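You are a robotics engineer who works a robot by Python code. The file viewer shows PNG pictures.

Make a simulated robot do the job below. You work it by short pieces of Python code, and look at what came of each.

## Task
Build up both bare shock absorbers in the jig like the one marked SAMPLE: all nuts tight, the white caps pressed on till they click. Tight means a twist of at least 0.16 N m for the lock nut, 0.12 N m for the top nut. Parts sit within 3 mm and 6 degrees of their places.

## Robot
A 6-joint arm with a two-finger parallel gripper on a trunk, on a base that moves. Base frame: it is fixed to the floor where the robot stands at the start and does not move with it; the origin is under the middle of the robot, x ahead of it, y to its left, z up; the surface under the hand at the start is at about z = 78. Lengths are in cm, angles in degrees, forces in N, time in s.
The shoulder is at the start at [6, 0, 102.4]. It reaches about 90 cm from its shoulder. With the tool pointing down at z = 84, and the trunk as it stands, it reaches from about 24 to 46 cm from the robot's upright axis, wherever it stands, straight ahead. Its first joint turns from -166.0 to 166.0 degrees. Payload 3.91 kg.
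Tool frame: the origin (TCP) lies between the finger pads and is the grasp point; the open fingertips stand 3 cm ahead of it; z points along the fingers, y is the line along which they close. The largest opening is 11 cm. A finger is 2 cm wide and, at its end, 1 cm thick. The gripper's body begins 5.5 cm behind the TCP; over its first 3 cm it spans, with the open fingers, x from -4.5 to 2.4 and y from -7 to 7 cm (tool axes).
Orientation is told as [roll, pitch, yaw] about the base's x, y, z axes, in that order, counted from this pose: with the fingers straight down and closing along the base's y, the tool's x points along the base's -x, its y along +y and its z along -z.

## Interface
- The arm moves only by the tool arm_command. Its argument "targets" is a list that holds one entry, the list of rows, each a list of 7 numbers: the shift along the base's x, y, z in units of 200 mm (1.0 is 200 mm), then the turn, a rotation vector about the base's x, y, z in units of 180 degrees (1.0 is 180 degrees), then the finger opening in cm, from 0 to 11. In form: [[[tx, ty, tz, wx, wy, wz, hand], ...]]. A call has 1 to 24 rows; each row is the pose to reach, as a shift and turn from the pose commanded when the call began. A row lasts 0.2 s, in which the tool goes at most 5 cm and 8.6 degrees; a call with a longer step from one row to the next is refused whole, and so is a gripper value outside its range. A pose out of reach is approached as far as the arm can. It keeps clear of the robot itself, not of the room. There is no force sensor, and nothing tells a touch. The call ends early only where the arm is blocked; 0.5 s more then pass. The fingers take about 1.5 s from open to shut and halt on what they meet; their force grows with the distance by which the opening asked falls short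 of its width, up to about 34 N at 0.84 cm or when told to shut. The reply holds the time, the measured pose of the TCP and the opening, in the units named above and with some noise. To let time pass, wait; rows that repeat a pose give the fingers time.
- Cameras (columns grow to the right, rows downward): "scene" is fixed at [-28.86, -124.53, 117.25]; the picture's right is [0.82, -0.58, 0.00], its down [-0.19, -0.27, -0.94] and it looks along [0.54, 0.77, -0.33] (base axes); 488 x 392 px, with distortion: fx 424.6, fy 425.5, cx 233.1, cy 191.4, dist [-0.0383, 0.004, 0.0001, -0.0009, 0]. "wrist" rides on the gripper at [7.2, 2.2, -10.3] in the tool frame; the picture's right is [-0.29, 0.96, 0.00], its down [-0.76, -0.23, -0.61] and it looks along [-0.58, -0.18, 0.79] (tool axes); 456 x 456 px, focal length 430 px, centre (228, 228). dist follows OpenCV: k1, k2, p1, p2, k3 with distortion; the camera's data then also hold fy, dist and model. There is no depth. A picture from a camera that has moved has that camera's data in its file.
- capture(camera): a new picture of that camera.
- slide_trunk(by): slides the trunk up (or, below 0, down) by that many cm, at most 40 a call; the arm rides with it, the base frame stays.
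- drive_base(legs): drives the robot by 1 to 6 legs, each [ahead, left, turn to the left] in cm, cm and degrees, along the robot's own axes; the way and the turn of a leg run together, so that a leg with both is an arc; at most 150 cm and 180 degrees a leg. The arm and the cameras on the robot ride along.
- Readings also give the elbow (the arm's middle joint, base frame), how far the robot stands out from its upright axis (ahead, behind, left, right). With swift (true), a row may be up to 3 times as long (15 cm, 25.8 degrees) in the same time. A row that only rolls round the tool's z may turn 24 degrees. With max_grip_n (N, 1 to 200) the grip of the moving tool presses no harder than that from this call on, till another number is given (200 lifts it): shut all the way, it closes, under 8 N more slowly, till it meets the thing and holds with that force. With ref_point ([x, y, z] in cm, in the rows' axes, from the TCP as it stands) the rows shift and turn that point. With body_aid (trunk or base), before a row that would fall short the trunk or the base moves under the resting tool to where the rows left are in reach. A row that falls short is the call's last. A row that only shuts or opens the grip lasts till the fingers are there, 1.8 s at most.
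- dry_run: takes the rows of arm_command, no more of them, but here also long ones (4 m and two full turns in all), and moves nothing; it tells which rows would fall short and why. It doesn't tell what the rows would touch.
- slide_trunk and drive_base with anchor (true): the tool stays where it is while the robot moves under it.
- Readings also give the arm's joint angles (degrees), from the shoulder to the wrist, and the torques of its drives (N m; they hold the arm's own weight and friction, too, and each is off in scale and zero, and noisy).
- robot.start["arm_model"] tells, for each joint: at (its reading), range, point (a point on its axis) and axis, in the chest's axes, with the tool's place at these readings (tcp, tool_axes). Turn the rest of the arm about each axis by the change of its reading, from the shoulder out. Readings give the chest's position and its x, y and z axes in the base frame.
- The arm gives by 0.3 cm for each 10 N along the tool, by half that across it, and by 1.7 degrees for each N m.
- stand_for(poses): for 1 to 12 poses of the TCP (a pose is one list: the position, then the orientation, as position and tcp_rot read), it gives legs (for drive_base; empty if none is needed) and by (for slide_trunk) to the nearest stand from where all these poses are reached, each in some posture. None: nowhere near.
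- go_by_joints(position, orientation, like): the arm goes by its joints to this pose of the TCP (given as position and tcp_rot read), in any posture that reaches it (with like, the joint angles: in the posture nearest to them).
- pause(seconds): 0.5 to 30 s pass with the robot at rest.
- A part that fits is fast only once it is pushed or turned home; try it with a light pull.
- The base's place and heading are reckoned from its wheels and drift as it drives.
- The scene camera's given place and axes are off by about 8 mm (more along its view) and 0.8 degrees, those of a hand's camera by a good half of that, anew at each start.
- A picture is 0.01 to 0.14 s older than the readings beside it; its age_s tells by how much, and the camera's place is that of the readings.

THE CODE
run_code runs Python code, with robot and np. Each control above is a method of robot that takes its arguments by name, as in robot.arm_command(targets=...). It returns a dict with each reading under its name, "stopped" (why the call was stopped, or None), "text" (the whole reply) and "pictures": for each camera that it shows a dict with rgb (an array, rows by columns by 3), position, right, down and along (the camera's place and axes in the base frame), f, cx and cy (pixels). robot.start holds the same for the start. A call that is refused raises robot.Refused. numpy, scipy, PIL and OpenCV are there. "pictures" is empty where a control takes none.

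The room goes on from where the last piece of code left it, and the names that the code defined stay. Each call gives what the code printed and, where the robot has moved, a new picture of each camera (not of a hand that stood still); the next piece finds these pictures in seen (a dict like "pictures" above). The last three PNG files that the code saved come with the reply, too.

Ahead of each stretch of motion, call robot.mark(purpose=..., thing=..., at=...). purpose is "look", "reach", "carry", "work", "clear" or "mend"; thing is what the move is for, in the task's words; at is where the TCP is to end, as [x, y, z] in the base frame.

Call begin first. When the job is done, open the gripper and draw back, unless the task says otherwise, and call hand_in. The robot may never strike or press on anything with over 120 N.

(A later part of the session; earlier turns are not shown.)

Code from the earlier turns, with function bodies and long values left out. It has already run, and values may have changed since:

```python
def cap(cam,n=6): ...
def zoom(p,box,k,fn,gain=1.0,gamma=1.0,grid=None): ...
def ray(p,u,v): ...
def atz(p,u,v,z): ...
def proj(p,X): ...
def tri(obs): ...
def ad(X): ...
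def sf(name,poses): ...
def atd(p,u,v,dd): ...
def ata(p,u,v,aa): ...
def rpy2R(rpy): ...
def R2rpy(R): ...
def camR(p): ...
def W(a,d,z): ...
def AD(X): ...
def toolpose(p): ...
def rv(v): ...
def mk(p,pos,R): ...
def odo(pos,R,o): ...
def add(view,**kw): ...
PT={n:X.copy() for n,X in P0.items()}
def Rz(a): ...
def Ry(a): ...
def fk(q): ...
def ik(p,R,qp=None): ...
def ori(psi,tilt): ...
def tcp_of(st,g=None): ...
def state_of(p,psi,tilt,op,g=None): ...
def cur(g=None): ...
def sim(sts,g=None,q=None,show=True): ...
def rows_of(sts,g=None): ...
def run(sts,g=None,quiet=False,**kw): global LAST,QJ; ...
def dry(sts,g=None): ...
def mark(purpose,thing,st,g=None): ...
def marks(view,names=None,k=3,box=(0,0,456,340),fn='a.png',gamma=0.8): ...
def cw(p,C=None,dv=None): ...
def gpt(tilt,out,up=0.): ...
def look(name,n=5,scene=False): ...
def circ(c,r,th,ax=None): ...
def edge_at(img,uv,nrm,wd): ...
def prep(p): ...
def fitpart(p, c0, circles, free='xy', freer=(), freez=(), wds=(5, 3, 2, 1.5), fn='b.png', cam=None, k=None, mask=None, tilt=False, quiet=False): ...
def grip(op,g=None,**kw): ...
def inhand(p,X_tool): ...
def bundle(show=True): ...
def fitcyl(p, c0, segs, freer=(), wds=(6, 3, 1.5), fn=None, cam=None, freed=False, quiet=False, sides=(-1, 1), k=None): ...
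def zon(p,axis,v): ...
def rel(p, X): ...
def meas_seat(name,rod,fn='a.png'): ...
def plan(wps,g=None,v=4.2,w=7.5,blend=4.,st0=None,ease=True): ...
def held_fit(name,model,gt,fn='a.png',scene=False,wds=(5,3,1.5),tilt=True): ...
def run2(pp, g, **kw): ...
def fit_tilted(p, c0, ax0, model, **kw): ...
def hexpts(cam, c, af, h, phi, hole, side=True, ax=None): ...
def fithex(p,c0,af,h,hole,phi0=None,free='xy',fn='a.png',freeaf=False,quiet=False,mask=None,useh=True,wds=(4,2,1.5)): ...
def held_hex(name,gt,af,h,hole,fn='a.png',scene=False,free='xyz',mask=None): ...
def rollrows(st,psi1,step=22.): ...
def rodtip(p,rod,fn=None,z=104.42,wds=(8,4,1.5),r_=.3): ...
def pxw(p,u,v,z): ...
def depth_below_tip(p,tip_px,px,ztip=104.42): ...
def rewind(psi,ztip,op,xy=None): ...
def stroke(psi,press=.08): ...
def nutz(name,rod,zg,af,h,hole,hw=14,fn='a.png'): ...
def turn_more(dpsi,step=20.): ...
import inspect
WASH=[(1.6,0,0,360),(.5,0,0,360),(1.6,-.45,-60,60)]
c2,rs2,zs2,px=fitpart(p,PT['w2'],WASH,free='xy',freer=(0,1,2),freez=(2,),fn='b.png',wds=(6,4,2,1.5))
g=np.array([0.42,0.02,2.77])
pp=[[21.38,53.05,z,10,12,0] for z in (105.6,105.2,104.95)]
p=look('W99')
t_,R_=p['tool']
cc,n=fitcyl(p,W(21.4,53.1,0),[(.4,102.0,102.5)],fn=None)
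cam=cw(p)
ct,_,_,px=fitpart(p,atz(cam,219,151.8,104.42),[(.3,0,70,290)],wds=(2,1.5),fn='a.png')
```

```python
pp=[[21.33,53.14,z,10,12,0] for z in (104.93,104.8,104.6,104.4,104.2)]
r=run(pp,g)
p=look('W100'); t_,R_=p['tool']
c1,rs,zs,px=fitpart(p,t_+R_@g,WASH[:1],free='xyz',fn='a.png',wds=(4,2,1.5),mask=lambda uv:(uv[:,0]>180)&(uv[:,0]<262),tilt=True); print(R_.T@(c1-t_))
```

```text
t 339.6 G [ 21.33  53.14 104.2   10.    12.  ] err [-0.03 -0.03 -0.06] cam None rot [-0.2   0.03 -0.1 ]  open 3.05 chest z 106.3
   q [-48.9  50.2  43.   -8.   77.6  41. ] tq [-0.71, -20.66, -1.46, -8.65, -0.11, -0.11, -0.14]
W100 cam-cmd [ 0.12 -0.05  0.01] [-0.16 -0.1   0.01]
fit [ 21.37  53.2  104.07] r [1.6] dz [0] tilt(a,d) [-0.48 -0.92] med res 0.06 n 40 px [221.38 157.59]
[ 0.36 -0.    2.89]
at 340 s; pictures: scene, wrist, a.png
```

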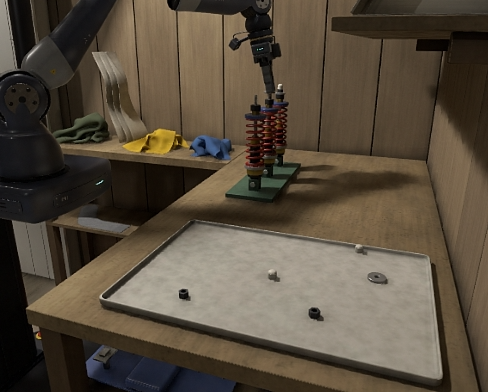

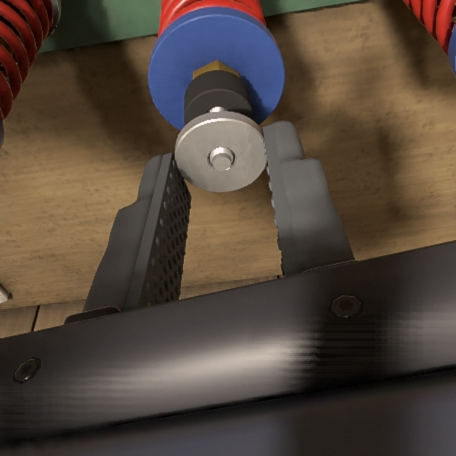

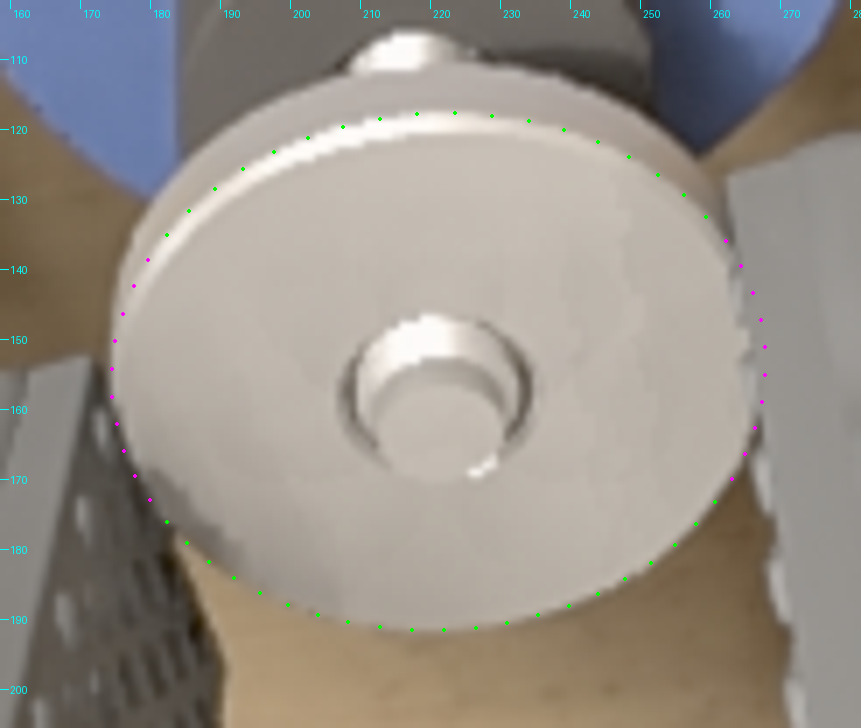

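```python
pp=[[21.33,53.14,z,10,12,0] for z in (103.7,103.1,102.6,102.3)]
r=run(pp,g)
p=look('W101'); t_,R_=p['tool']
c1,rs,zs,px=fitpart(p,t_+R_@g,WASH[:1],free='xyz',fn='a.png',wds=(4,2,1.5),mask=lambda uv:(uv[:,0]>180)&(uv[:,0]<262),tilt=True); print(R_.T@(c1-t_))
ct,xt=rodtip(p,W(21.33,53.14,0),None)
```

```text
t 340.6 G [ 21.33  53.14 102.3   10.    12.  ] err [ 0.05 -0.03  0.08] cam None rot [-0.39  0.07 -0.3 ]  open 3.05 chest z 106.31
   q [-49.   50.6  45.4  -8.1  74.6  41.5] tq [-0.96, -17.28, -1.27, -6.34, 0.11, 0.23, -0.07]
W101 cam-cmd [-0.01 -0.11  0.14] [-0.29 -0.07 -0.01]
fit [ 21.34  53.14 102.35] r [1.6] dz [0] tilt(a,d) [-0.27 -0.14] med res 0.11 n 40 px [221.28 157.67]
[0.38 0.   2.85]
tip in tool [-0.08 -0.01  0.83] px [224.77 201.6 ] world off [0.   0.08]
at 341 s; pictures: scene, wrist, a.png
```

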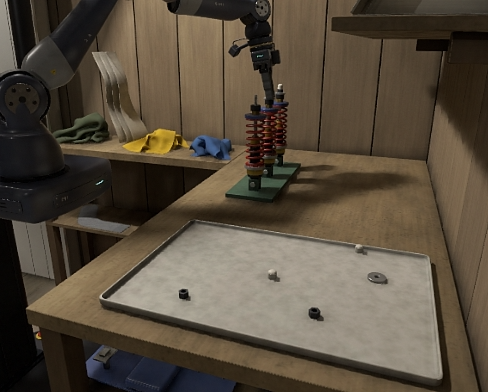

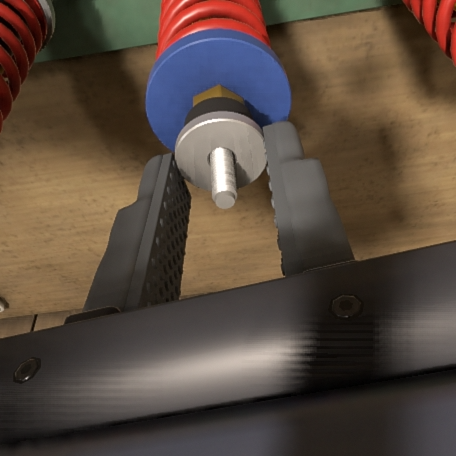

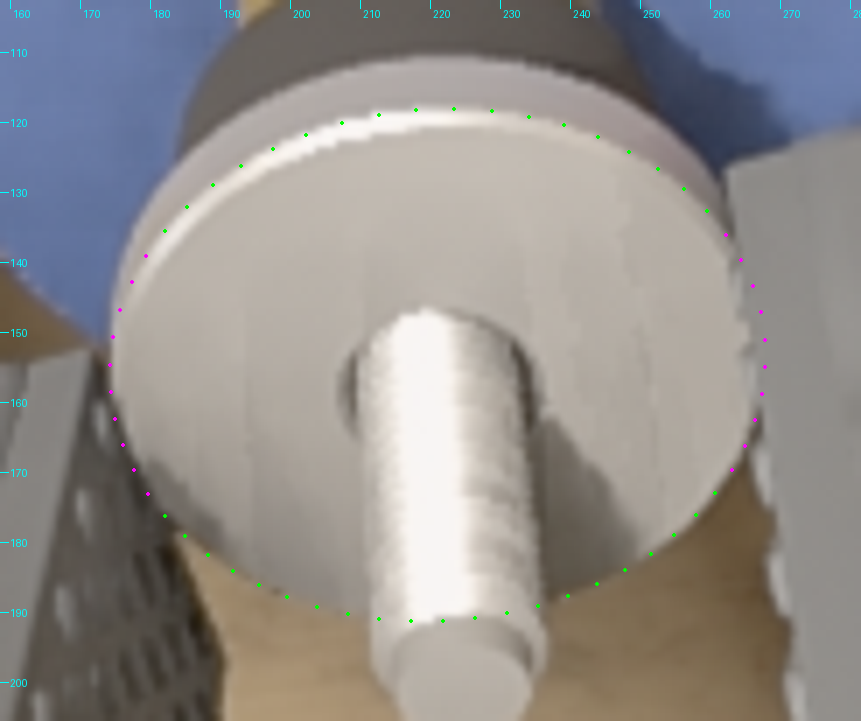

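```python
st=cur(g); up=st.copy(); up[2]=107.2; up[5]=4.4
mark('clear','washer',up,g)
grip(4.2,g,quiet=True)
pp=plan([up],g,v=3.5); run(pp,g,quiet=True)
g=gpt(24,.35,0.)
hov=[-26.35,87.1,80.8,0,24,4.4]
mark('reach','washer',[-26.3,87.15,78.4,0,24,4.4],g)
pp=plan([[-3,55,107.2,5,14,4.4],[-24.5,84,87,0,24,4.4],hov],g,v=4.5,blend=[6,4]); print(len(pp)); sim(pp,g)
r=run(pp,g)
p=look('W102')
c2,rs,zs,px=fitpart(p,c2,WASH[:2],free='xy',freer=(0,1),fn='a.png',wds=(6,4,2,1.5)); print(rel(p,c2))
```

```text
19
19 rows; q end [ 2. 84. 20.  1. 52. -2.] min [-48.  27.  20.  -8.  47.  -2.] max [ 2. 84. 77.  1. 80. 40.] min|J6| 47.0 reach 67.9 step 9.0
t 347.8 G [-26.35  87.1   80.8    0.    24.  ] err [ 0.14 -0.07 -0.08] cam None rot [-0.1  -0.18 -0.18]  open 4.37 chest z 106.33
   q [ 2.  83.  21.   0.4 51.8 -1.2] tq [-1.02, -25.73, -1.73, -8.01, 0.08, -0.41, -0.13]
W102 cam-cmd [ 0.11 -0.1  -0.05] [-0.15 -0.1  -0.1 ]
fit [-26.22  87.14  78.79] r [1.58 0.45] dz [0 0] tilt(a,d)  med res 0.21 n 120 px [214.18 107.  ]
[-26.33  87.22  78.85]
at 348 s; pictures: scene, wrist, a.png
```

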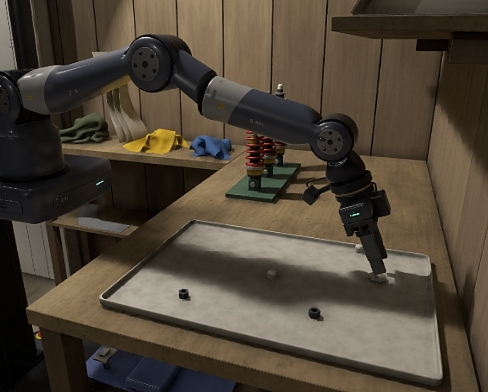

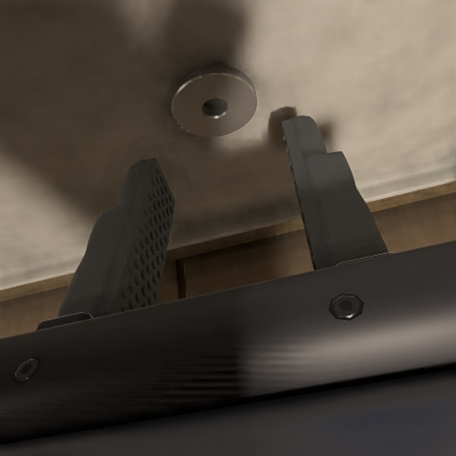

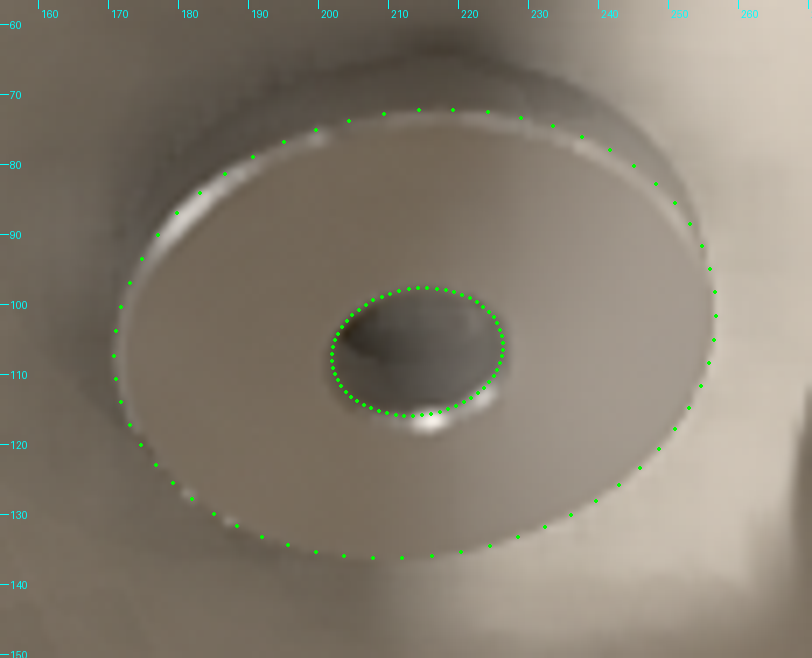

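```python
pp=[[-26.29,87.27,z,0,24,4.4] for z in (80.1,79.3,78.75,78.5,78.38)]
r=run(pp,g)
p=look('W103'); t_,R_=p['tool']
c2,rs,zs,px=fitpart(p,c2,WASH[:2],free='xyz',freer=(1,),fn='a.png',wds=(6,4,2,1.5),mask=lambda uv:(uv[:,0]>172)&(uv[:,0]<275)); print(rel(p,c2));  print(R_.T@(c2-t_), g)
zoom(p,(120,90,330,250),4,'c.png',gamma=.6,grid=10)
```

```text
t 348.9 G [-26.29  87.27  78.38   0.    24.  ] err [-0.02  0.17 -0.02] cam None rot [-0.1  -0.18 -0.18]  open 4.37 chest z 106.34
   q [ 1.9 86.3 18.3  0.4 51.2 -1.1] tq [-0.68, -25.81, -1.32, -7.76, 0.12, -0.41, -0.16]
W103 cam-cmd [0.14 0.03 0.  ] [-0.16 -0.29 -0.06]
fit [-26.33  87.32  78.69] r [1.6  0.45] dz [0 0] tilt(a,d)  med res 0.16 n 113 px [216.67 153.22]
[-26.38  87.22  78.7 ]
[ 0.6  -0.09  2.83] [0.68 0.   3.14]
at 349 s; pictures: scene, wrist, a.png, c.png
```

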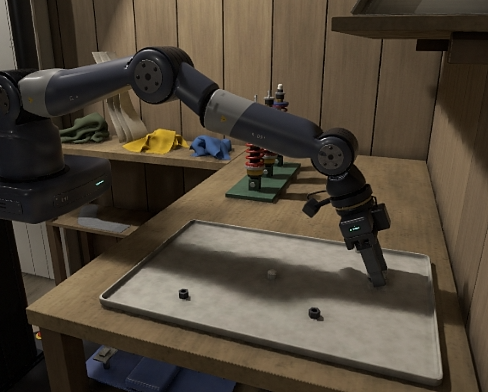

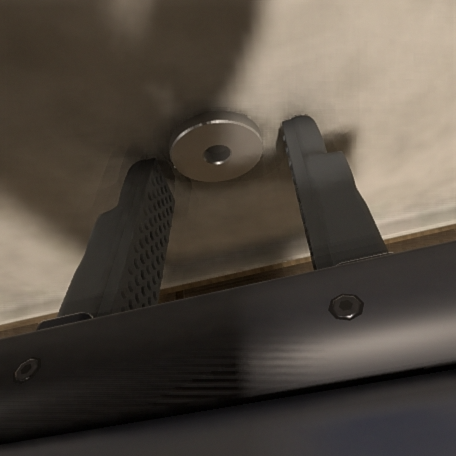

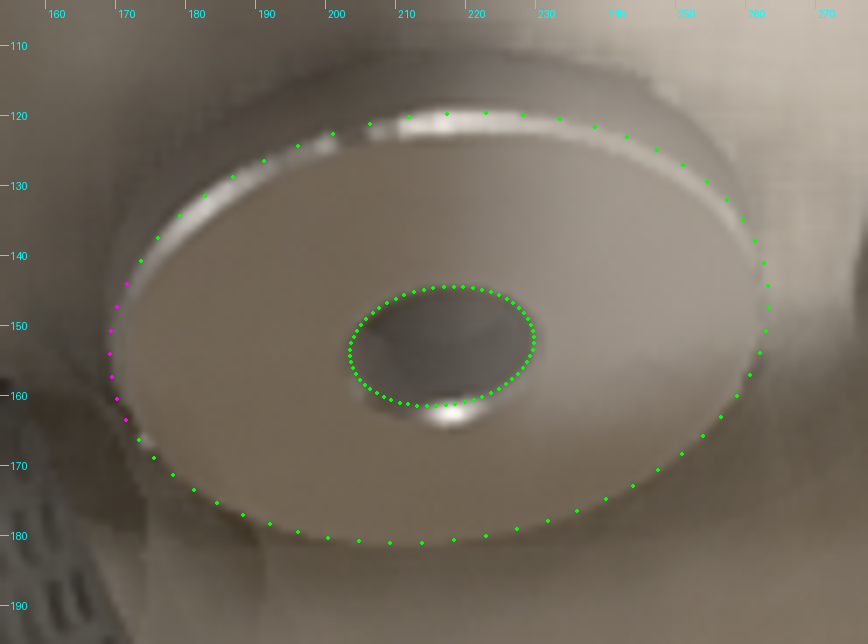

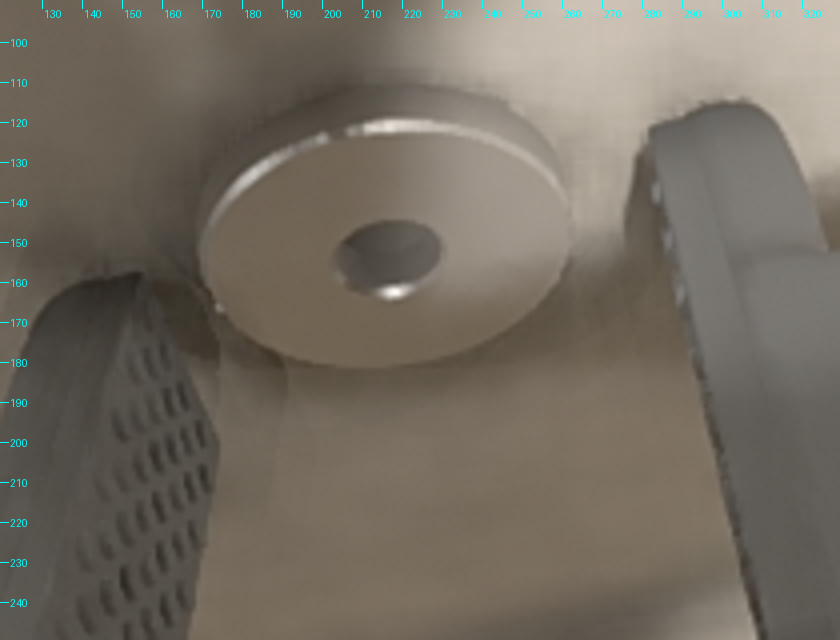

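```python
r=run([[-26.35,87.27,78.35,0,24,3.8]],g,quiet=True,max_grip_n=20)
r=grip(0,g,max_grip_n=20)
p=look('W104'); t_,R_=p['tool']
WM=lambda uv:(uv[:,0]>180)&(uv[:,0]<262)
c2,rs,zs,px=fitpart(p,c2,WASH[:2],free='xyz',freer=(1,),fn='a.png',wds=(6,4,2,1.5),mask=WM,tilt=True); x=R_.T@(c2-t_); print(x)
assert 2.95<r['opening']<3.2 and x[2]<2.93
g=x.copy(); s0=cur(g)
mark('carry','washer',[8.8,53.25,102.3,5,24,0],g)
pp=plan([[s0[0],s0[1]-1,85,0,24,0],[-6,57,109,5,24,0],[8.75,53.25,108.6,5,24,0],[8.75,53.25,106.2,5,24,0]],g,v=4.5,blend=[4,6,1.5]); sim(pp,g)
r=run(pp,g)
p=look('W105'); t_,R_=p['tool']
c1,rs,zs,px=fitpart(p,t_+R_@g,WASH[:2],free='xyz',freer=(1,),fn='b.png',wds=(4,2,1.5),mask=WM,tilt=True); print(R_.T@(c1-t_))
zoom(p,(140,0,310,200),4,'c.png',gamma=.6,grid=10)
```

```text
t 350.5 G [-26.35  87.27  78.35   0.    24.  ] err [0.08 0.04 0.  ] cam None rot [-0.1 -0.  -0.1]  open 3.03 chest z 106.34
   q [ 2.  86.2 18.5  0.6 51.1 -1.3] tq [-1.74, -23.73, -1.5, -6.84, 0.13, 0.03, -0.15]
W104 cam-cmd [-0.13 -0.03  0.01] [-0.12 -0.08 -0.  ]
fit [-26.36  87.36  78.72] r [1.6  0.45] dz [0 0] tilt(a,d) [-0.32  0.16] med res 0.17 n 102 px [220.88 155.56]
[0.46 0.01 2.84]
18 rows; q end [-43.  30.  75. -18.  57.  46.] min [-43.  22.  20. -18.  43.  -2.] max [ 2. 84. 83.  1. 59. 46.] min|J6| 43.0 reach 67.9 step 11.0
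t 355.0 G [  8.75  53.25 106.2    5.    24.  ] err [-0.14  0.1   0.04] cam None rot [0.11 0.08 0.04]  open 3.03 chest z 106.43
   q [-43.1  29.8  75.3 -17.6  57.   46.2] tq [-0.44, -15.55, -1.46, -8.14, -0.11, -0.24, -0.19]
W105 cam-cmd [ 0.02 -0.02 -0.02] [0.04 0.14 0.18]
fit [  8.65  53.79 105.85] r [1.6  0.52] dz [0 0] tilt(a,d) [-0.15  0.28] med res 0.12 n 104 px [221.13 156.52]
[ 0.15 -0.08  3.38]
at 355 s; pictures: scene, wrist, a.png, b.png, c.png
```

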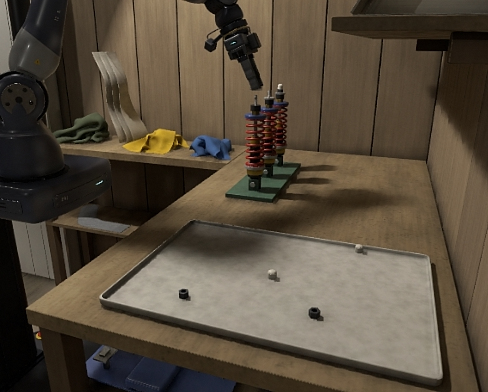

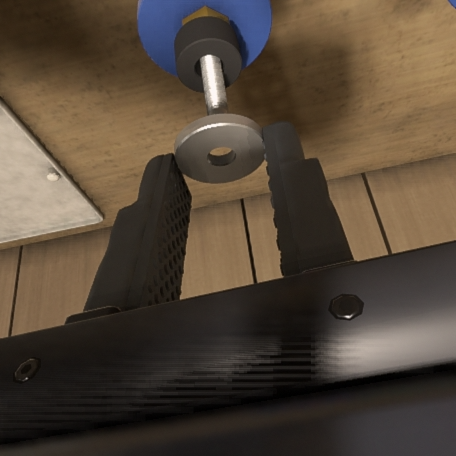

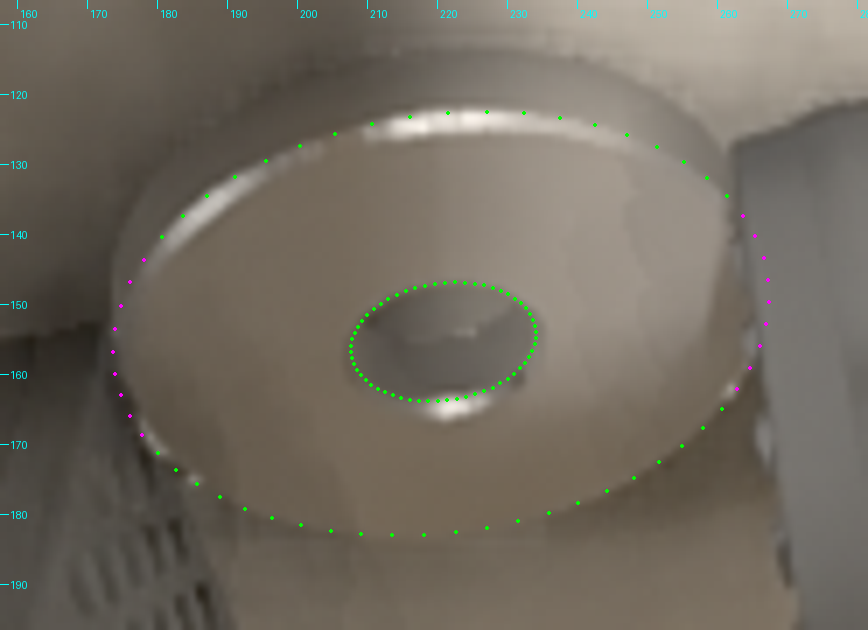

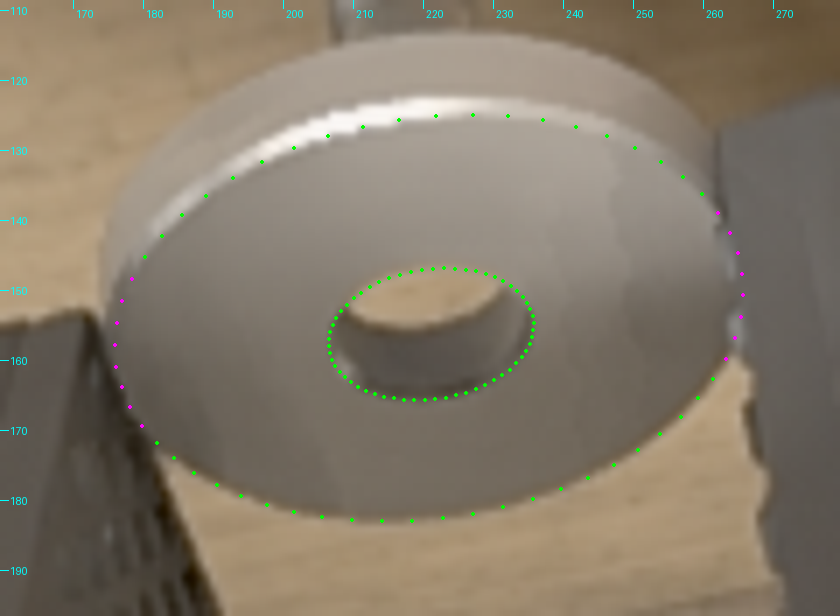

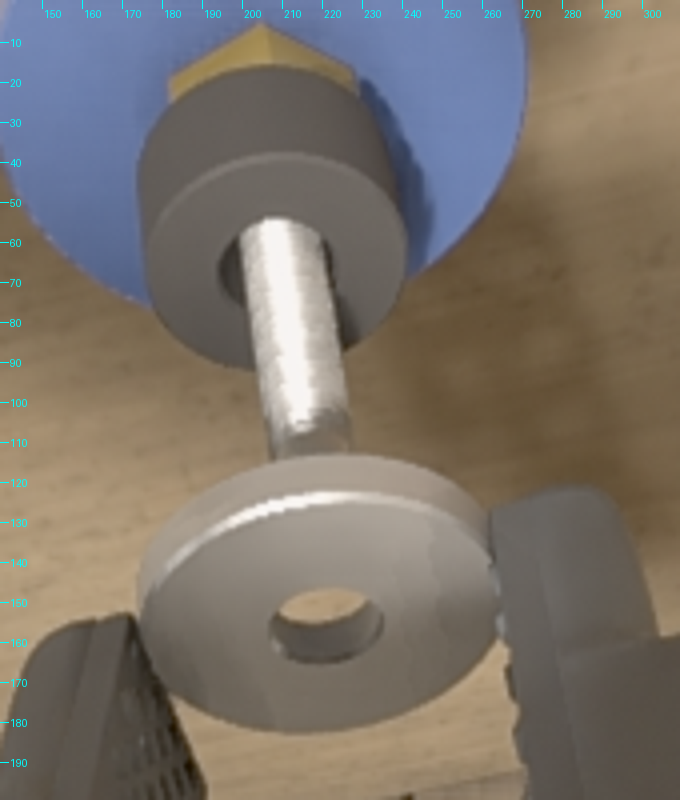

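```python
N0=W(8.83,53.3,0)
cc,n=fitcyl(p,N0,[(.4,102.2,103.9)],fn='a.png')
cb,_,_,_=fitpart(p,[cc[0],cc[1],101.85],[(1.28,0,-120,120),(1.26,-1.35,-60,60)],free='xy',fn='b.png')
cam=cw(p)
print('nut corner',AD(atz(cam,204.5,5.0,99.46)))
print('washer',AD(t_+R_@g))
zoom(p,(185,85,245,125),14,'c.png',gamma=1,grid=5)
```

```text
cyl [ 8.81 53.3 ] normal [1.   0.09] shift [-0.02  0.  ] r [] res 0.16
fit [  8.74  53.22 101.85] r [1.28 1.26] dz [ 0.   -1.35] tilt(a,d)  med res 0.32 n 60 px [208.68  66.7 ]
nut corner [ 9.04 52.27 99.46]
washer [  8.7   53.29 106.21]
at 355 s; pictures: a.png, b.png, c.png
```

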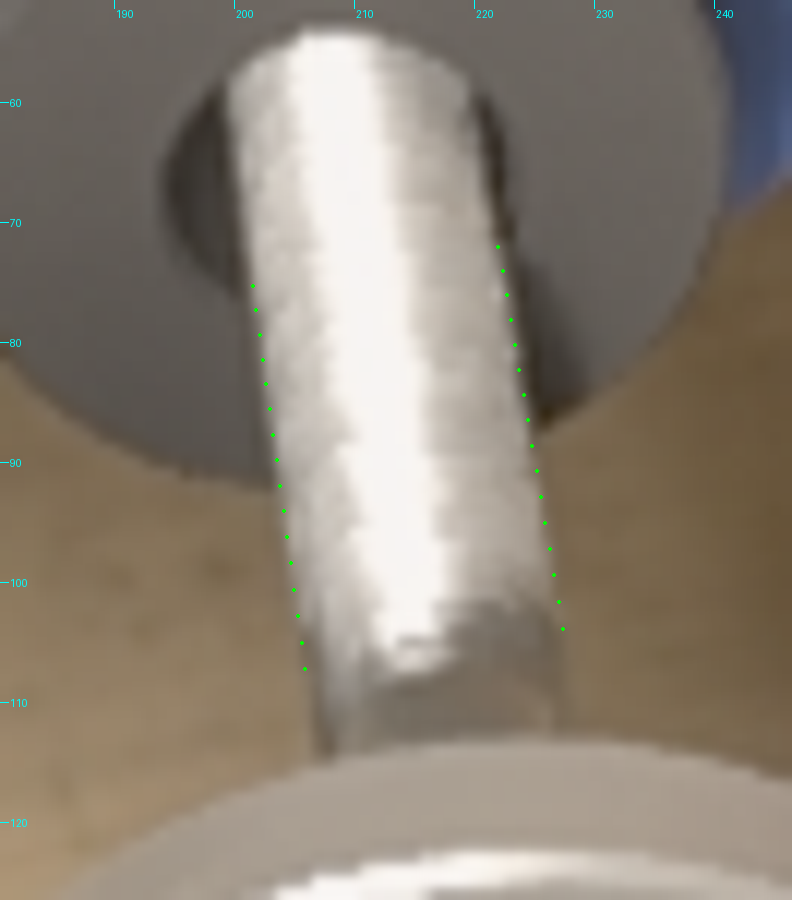

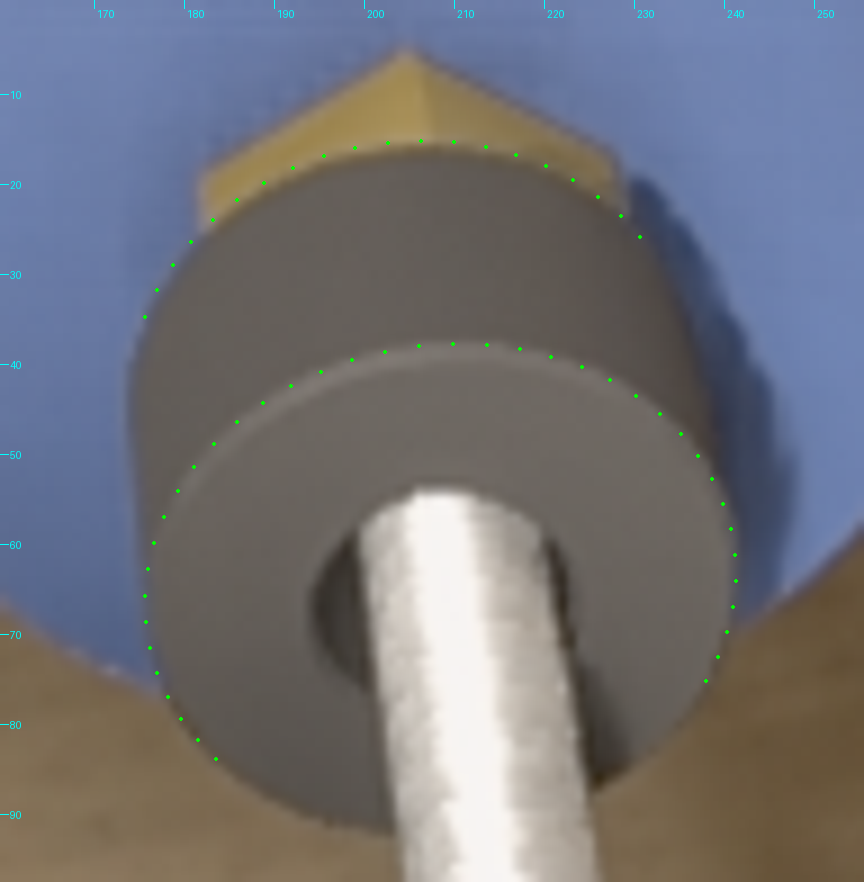

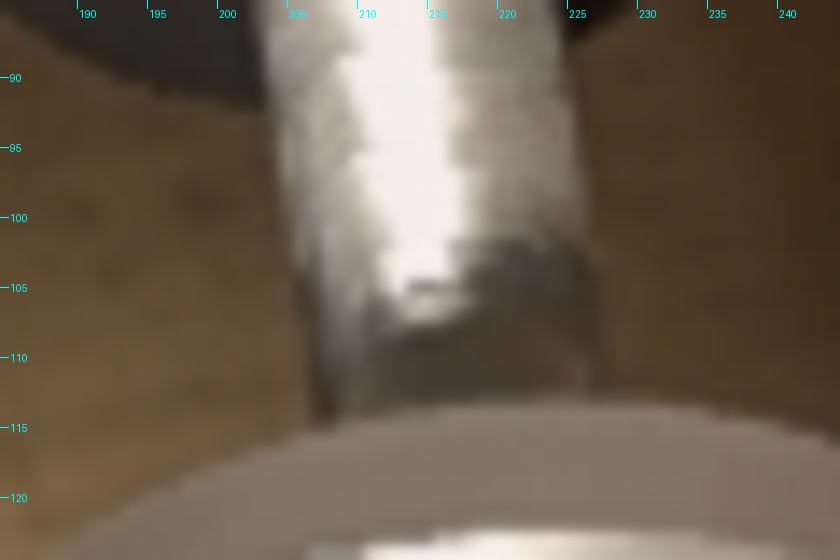

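```python
print(AD(atz(cam,216.5,107.5,104.42)))
pp=[[8.84,53.26,z,5,24,0] for z in (105.7,105.25,105.0)]
r=run(pp,g)
p=look('W106'); t_,R_=p['tool']; cam=cw(p)
cc,n=fitcyl(p,N0,[(.4,102.2,103.0)],fn=None)
cb,_,_,_=fitpart(p,[cc[0],cc[1],101.85],[(1.28,0,-120,120),(1.26,-1.35,-60,60)],free='xy',fn=None)
print('washer',AD(t_+R_@g), proj(cam,t_+R_@g), proj(cam,t_+R_@g-[0,0,.4]))
zoom(p,(195,135,245,180),16,'c.png',gamma=1,grid=5)
```

```text
[  8.84  52.86 104.42]
t 355.9 G [  8.84  53.26 105.     5.    24.  ] err [-0.03  0.18 -0.04] cam None rot [0.11 0.08 0.04]  open 3.03 chest z 106.44
   q [-43.1  30.6  76.3 -18.   55.2  47. ] tq [-1.11, -15.39, -1.71, -8.09, -0.22, -0.23, -0.14]
W106 cam-cmd [-0.05 -0.04 -0.02] [0.08 0.04 0.19]
cyl [ 8.83 53.3 ] normal [0.99 0.1 ] shift [0. 0.] r [] res 0.15
fit [  8.76  53.23 101.85] r [1.28 1.26] dz [ 0.   -1.35] tilt(a,d)  med res 0.3 n 60 px [209.88  89.22]
washer [  8.8   53.33 104.97] [[220.88 155.56]] [[219.55 146.52]]
at 356 s; pictures: scene, wrist, c.png
```

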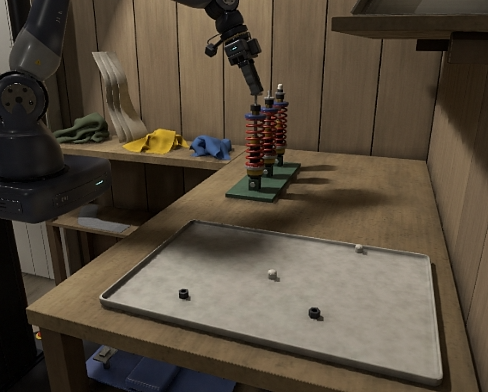

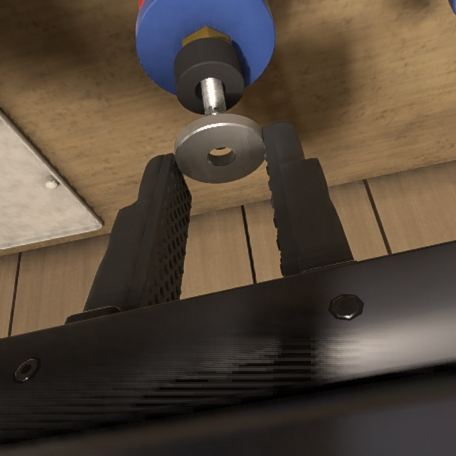

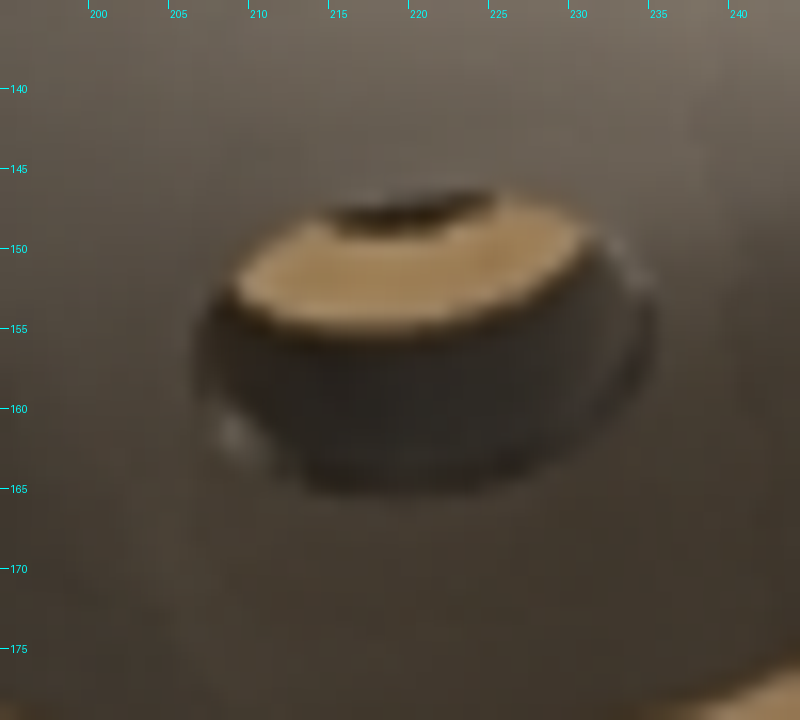

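```python
pp=[[8.86,53.26,z,5,24,0] for z in (104.85,104.65,104.4,104.15)]
r=run(pp,g)
p=look('W107'); t_,R_=p['tool']
zoom(p,(160,100,280,200),7,'c.png',gamma=.7,grid=10)
```

```text
t 357.0 G [  8.86  53.26 104.15   5.    24.  ] err [-0.15 -0.07 -0.16] cam None rot [0.11 0.08 0.04]  open 3.03 chest z 106.43
   q [-43.1  31.1  77.3 -18.3  53.8  47.5] tq [-0.83, -15.02, -1.3, -8.21, -0.19, -0.23, -0.11]
W107 cam-cmd [-0.   -0.04 -0.19] [0.05 0.1  0.11]
at 357 s; pictures: scene, wrist, c.png
```

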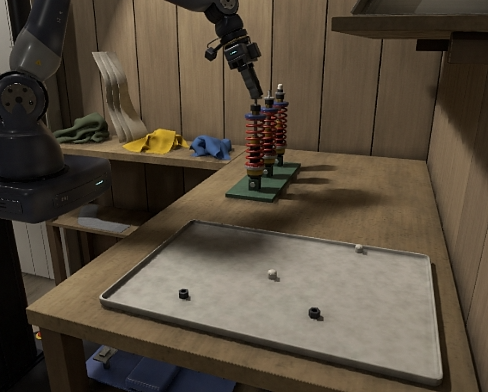

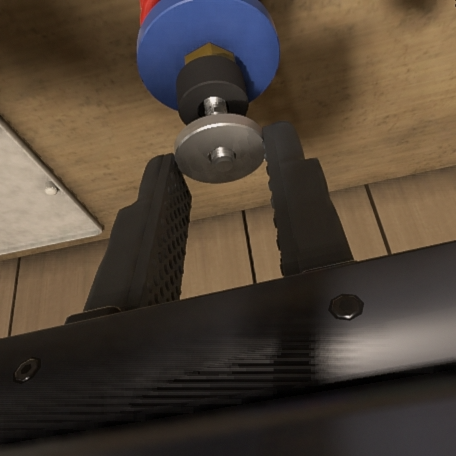

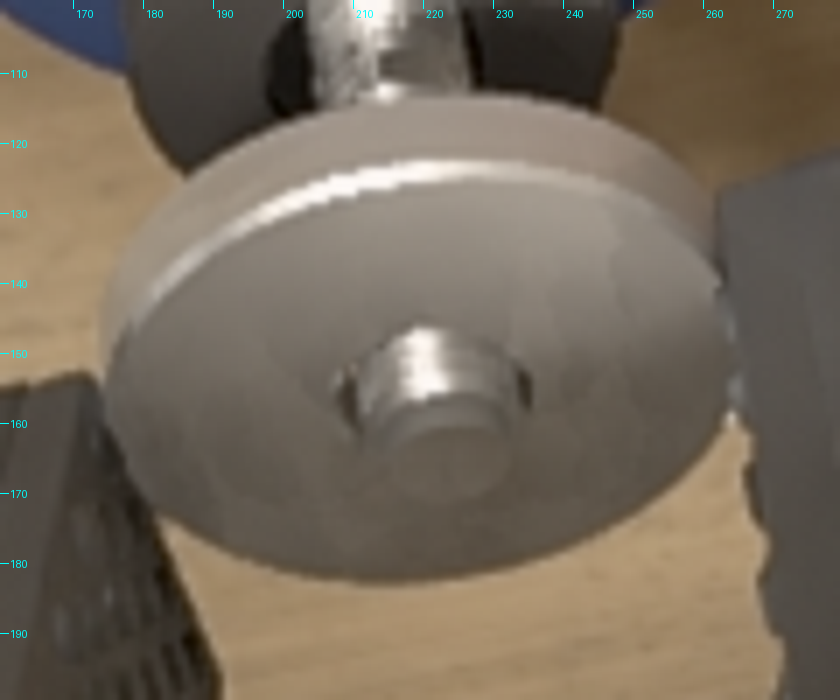

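```python
pp=[[8.87,53.26,z,5,24,0] for z in (103.7,103.1,102.6,102.35)]
r=run(pp,g)
p=look('W108'); t_,R_=p['tool']
ct,xt=rodtip(p,W(8.85,53.26,0),None); print(AD(t_+R_@g))
for tl in (5,6,7,8):
    print(tl,end=' '); sim([[-40.73,79.05,78.6,5.8,tl,3],[-40.73,79.05,81.5,5.8,tl,3],[-40,78,86,5.8,tl,3]],gpt(tl,.95))
zoom(p,(160,80,280,220),6,'c.png',gamma=.7,grid=10)
```

```text
t 358.0 G [  8.87  53.26 102.35   5.    24.  ] err [0.01 0.1  0.15] cam None rot [-0.09  0.1   0.04]  open 3.03 chest z 106.44
   q [-43.2  32.3  78.6 -19.   51.4  48.7] tq [-1.09, -12.87, -1.22, -6.57, -0.07, -0.13, -0.13]
W108 cam-cmd [0.05 0.05 0.03] [-0.05  0.02  0.08]
tip in tool [-0.19  0.1   0.97] px [229.1  200.92] world off [0.11 0.17]
[  8.91  53.34 102.44]
5 3 rows; q end [ 14.  77.  22.   2.  76. -19.] min [ 14.  77.  14.   2.  75. -20.] max [ 14.  87.  22.   2.  76. -19.] min|J6| 75.0 reach 68.8 step 68.0
6 3 rows; q end [ 14.  76.  25.   2.  74. -20.] min [ 14.  76.  17.   2.  72. -20.] max [ 15.  86.  25.   2.  74. -20.] min|J6| 72.0 reach 68.4 step 69.0
7 3 rows; q end [ 14.  75.  27.   2.  72. -20.] min [ 14.  75.  19.   2.  70. -20.] max [ 15.  84.  27.   2.  72. -20.] min|J6| 70.0 reach 68.0 step 69.0
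8 3 rows; q end [ 14.  74.  29.   3.  70. -20.] min [ 14.  74.  22.   3.  67. -21.] max [ 15.  83.  29.   3.  70. -20.] min|J6| 67.0 reach 67.7 step 69.0
at 358 s; pictures: scene, wrist, c.png
```

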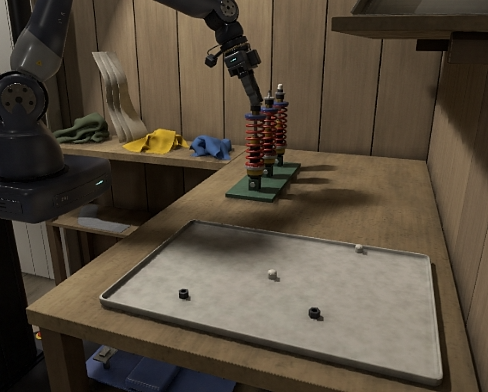

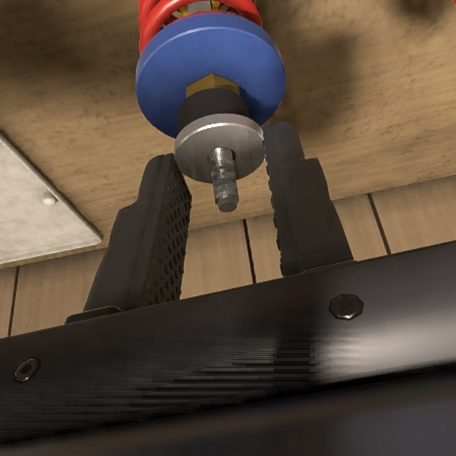

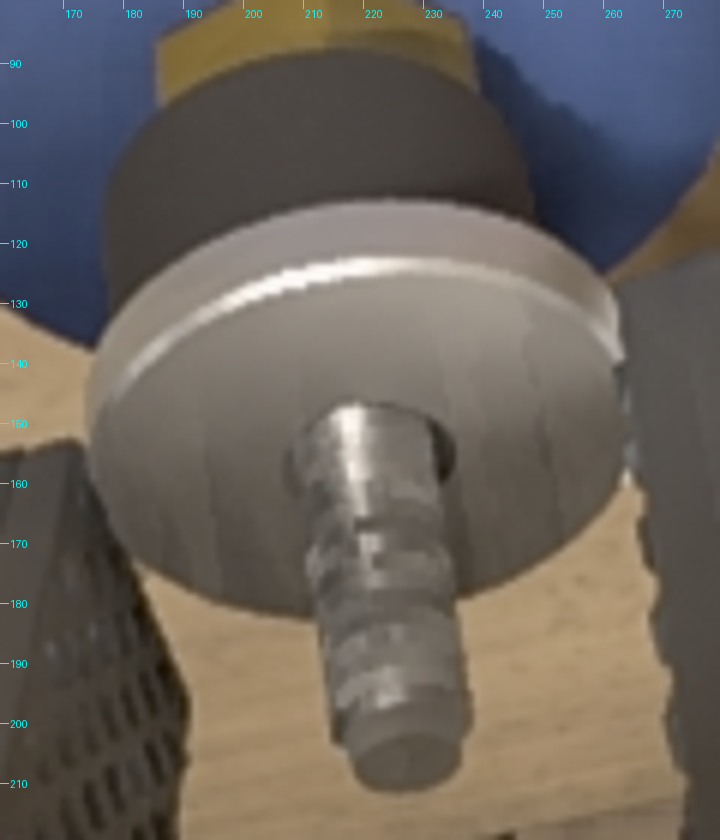

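```python
st=cur(g); up=st.copy(); up[2]=107.0; up[5]=4.0
mark('clear','washer',up,g)
grip(4.0,g,quiet=True)
pp=plan([up],g,v=3.5); run(pp,g,quiet=True)
g=gpt(8,.9,0.)
hov=[-40.7,78.95,81.0,5.8,8,2.8]
mark('reach','top nut',[-40.73,79.05,78.6,5.8,8,2.8],g)
pp=plan([[-3,55,107,5,20,3.8],[-38.7,76.5,87,5.8,8,2.8],hov],g,v=4.5,blend=[6,4]); print(len(pp)); sim(pp,g)
r=run(pp,g)
p=look('W109')
c,phi=fithex(p,PT['tn2'],1.45,1.0,.43,phi0=5.8,free='xy',fn='a.png',wds=(6,3,2,1.5)); print(rel(p,c))
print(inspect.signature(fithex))
```

```text
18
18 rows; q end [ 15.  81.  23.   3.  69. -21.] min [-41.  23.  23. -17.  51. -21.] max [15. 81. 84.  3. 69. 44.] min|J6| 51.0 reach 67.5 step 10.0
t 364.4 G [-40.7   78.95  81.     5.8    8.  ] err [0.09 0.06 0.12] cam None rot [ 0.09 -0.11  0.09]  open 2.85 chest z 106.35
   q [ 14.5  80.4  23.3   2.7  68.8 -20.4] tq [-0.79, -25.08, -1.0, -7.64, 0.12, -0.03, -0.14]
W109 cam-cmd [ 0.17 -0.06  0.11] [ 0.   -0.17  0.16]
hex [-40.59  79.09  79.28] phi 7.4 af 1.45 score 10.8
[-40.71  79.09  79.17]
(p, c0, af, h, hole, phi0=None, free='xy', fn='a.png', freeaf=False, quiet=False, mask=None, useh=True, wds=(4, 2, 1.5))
at 364 s; pictures: scene, wrist, a.png
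```

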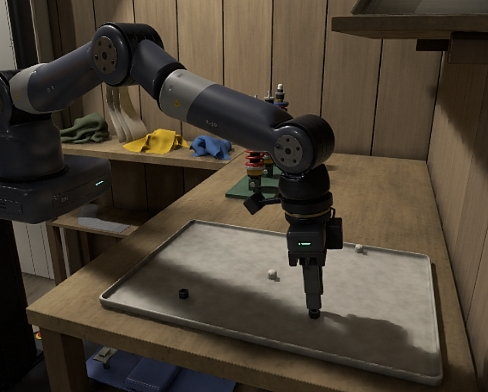

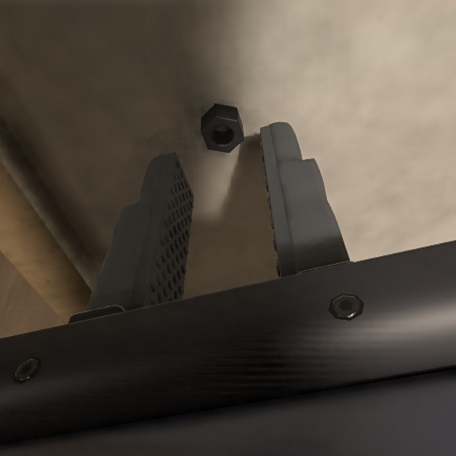

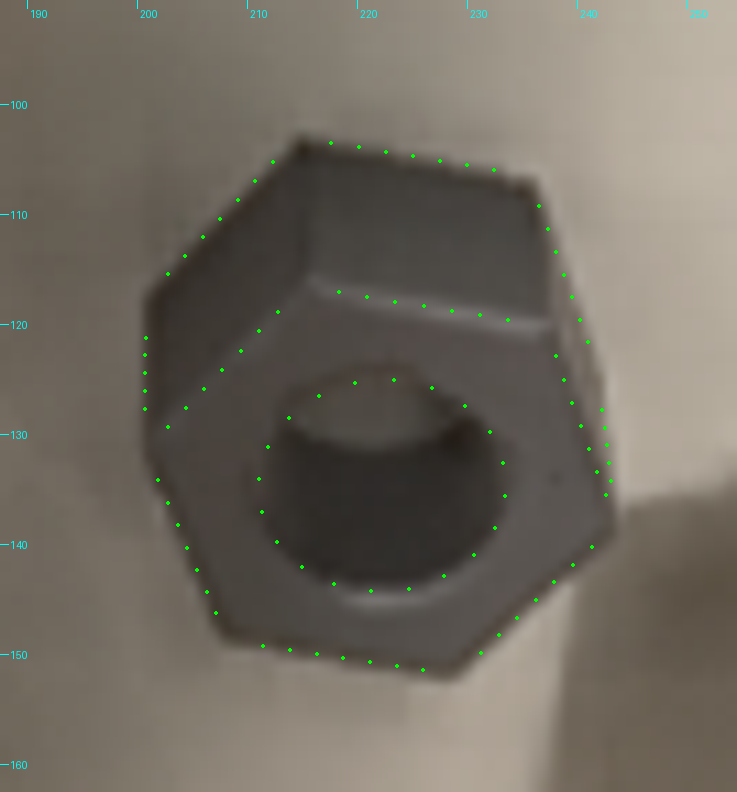

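```python
pp=[[-40.68,79.07,z,7,8,2.8] for z in (80.3,79.4,78.8,78.55)]
r=run(pp,g,quiet=True)
r=grip(0,g,max_grip_n=20)
gt=gpt(8,.9,.73)
p,c,x=held_hex('W110',gt,1.45,1.0,.44,fn='a.png',free='xy',mask=lambda uv:(uv[:,0]>200)&(uv[:,0]<238))
assert 1.25<r['opening']<1.5
g=x.copy(); s0=cur(g); print(s0)
pp=plan([[s0[0]+.3,s0[1]-1,86,7,8,0],[-4,56,109,15,8,0],[21.25,53.1,108.8,15,8,0],[21.25,53.1,106.8,15,8,0]],g,v=4.5,blend=[4,6,1.]); sim(pp,g)
```

```text
t 366.9 G [-40.68  79.07  78.55   7.     8.  ] err [ 0.04 -0.09  0.04] cam None rot [ 0.1  -0.01 -0.1 ]  open 1.44 chest z 106.34
   q [ 14.6  83.1  21.9   3.1  67.5 -21.6] tq [-0.75, -24.87, -1.26, -8.06, 0.14, 0.03, -0.13]
W110 cam-cmd [-0.08 -0.05  0.14] [-0.01 -0.13 -0.03]
hex [-40.69  78.95  79.37] phi 6.6 af 1.45 score 7.6
in tool [0.05 0.02 2.4 ] rel phi -0.4
[-40.67  79.03  79.28   7.     8.     0.  ]
22 rows; q end [-48.  51.  37.  -4.  85.  34.] min [-48.  29.  23.  -4.  61. -22.] max [15. 81. 72.  3. 88. 34.] min|J6| 61.0 reach 67.4 step 9.0
at 367 s; pictures: scene, wrist, a.png
```

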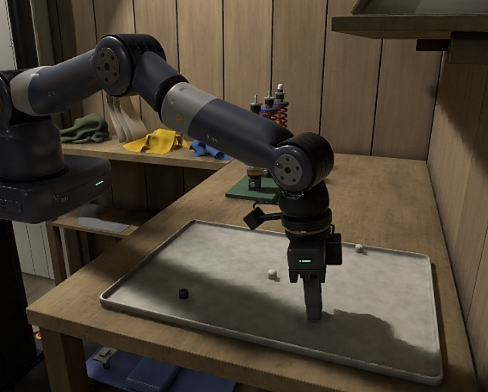

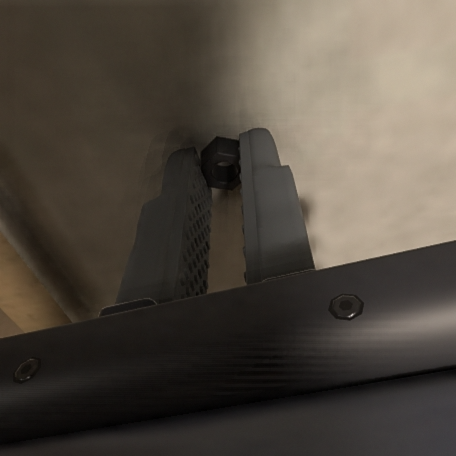

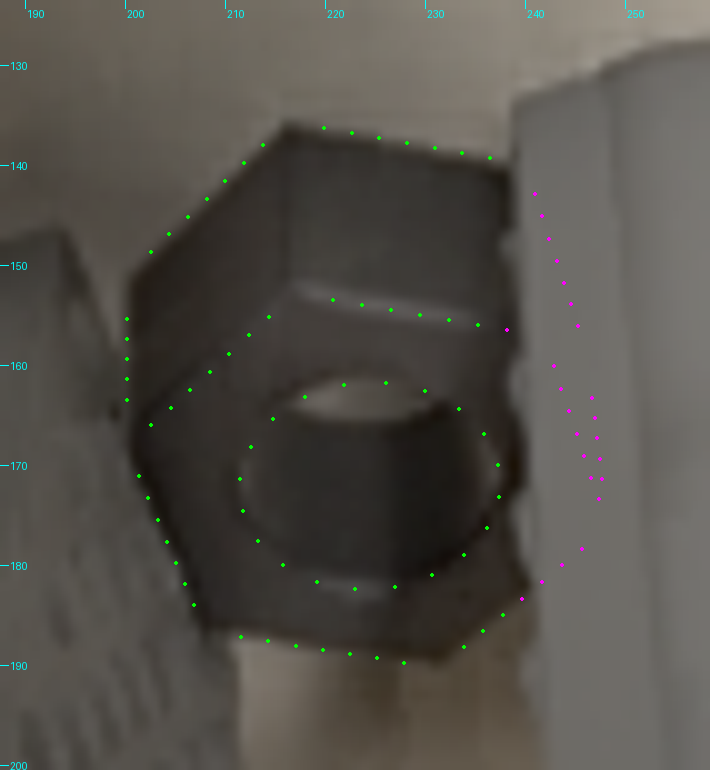

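```python
g=np.array([0.02,0.01,2.45]); s0=cur(g)
pp=plan([[s0[0]+.3,s0[1]-1,86,7,8,0],[-4,56,109,95,8,0],[21.27,53.08,108.2,135,8,0],[21.27,53.08,106.6,135,8,0]],g,v=4.6,w=8,blend=[4,6,.8]); sim(pp,g); print(pp.round(1)[-9:]); dry(pp,g)
```

```text
22 rows; q end [-43.  58.  26.   8.  97. -90.] min [-43.  33.  23.   3.  64. -90.] max [ 15.  81.  68.   8.  99. -22.] min|J6| 64.0 reach 67.4 step 9.0
[[ -2.3  56.1 108.5  97.1   8.    0. ]
 [  2.   55.3 108.8 104.4   8.    0. ]
 [  6.3  54.8 108.7 111.3   8.    0. ]
 [ 10.6  54.3 108.5 118.2   8.    0. ]
 [ 15.   53.8 108.4 125.    8.    0. ]
 [ 18.4  53.4 108.3 130.5   8.    0. ]
 [ 20.8  53.1 108.2 134.3   8.    0. ]
 [ 21.3  53.1 107.  135.    8.    0. ]
 [ 21.3  53.1 106.6 135.    8.    0. ]]
dry: every row is in reach
at 367 s; pictures: scene, wrist
```

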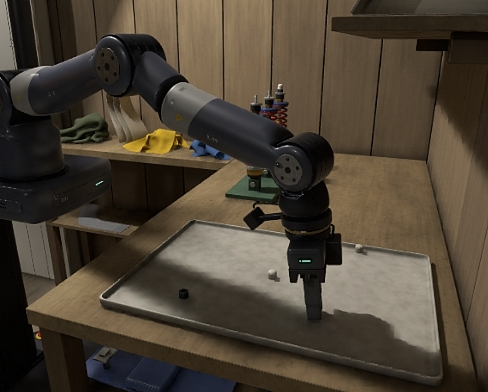

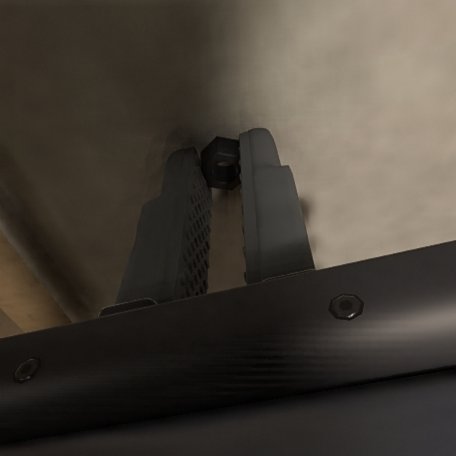

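```python
mark('carry','top nut',[21.3,53.08,103.8,135,8,0],g)
r=run(pp,g)
NM=lambda uv:(uv[:,0]>198)&(uv[:,0]<238)
p,c,x=held_hex('W111',g,1.45,1.0,.44,fn='a.png',free='xy',mask=NM); t_,R_=p['tool']
zoom(p,(150,20,300,200),5,'c.png',gamma=.7,grid=10)
```

```text
t 372.3 G [ 21.27  53.08 106.6  135.     8.  ] err [-0.07 -0.06 -0.15] cam None rot [ 0.    0.14 -0.31]  open 1.44 chest z 106.49
   q [-43.4  57.   26.8   8.1  96.  -89.6] tq [-0.77, -21.64, -1.37, -8.51, 0.16, 0.21, -0.13]
W111 cam-cmd [-0.08 -0.17  0.05] [-0.01  0.1  -0.18]
hex [ 21.2   52.97 106.55] phi 14.4 af 1.45 score 7.3
in tool [0.02 0.01 2.45] rel phi -0.6
at 372 s; pictures: scene, wrist, a.png, c.png
```

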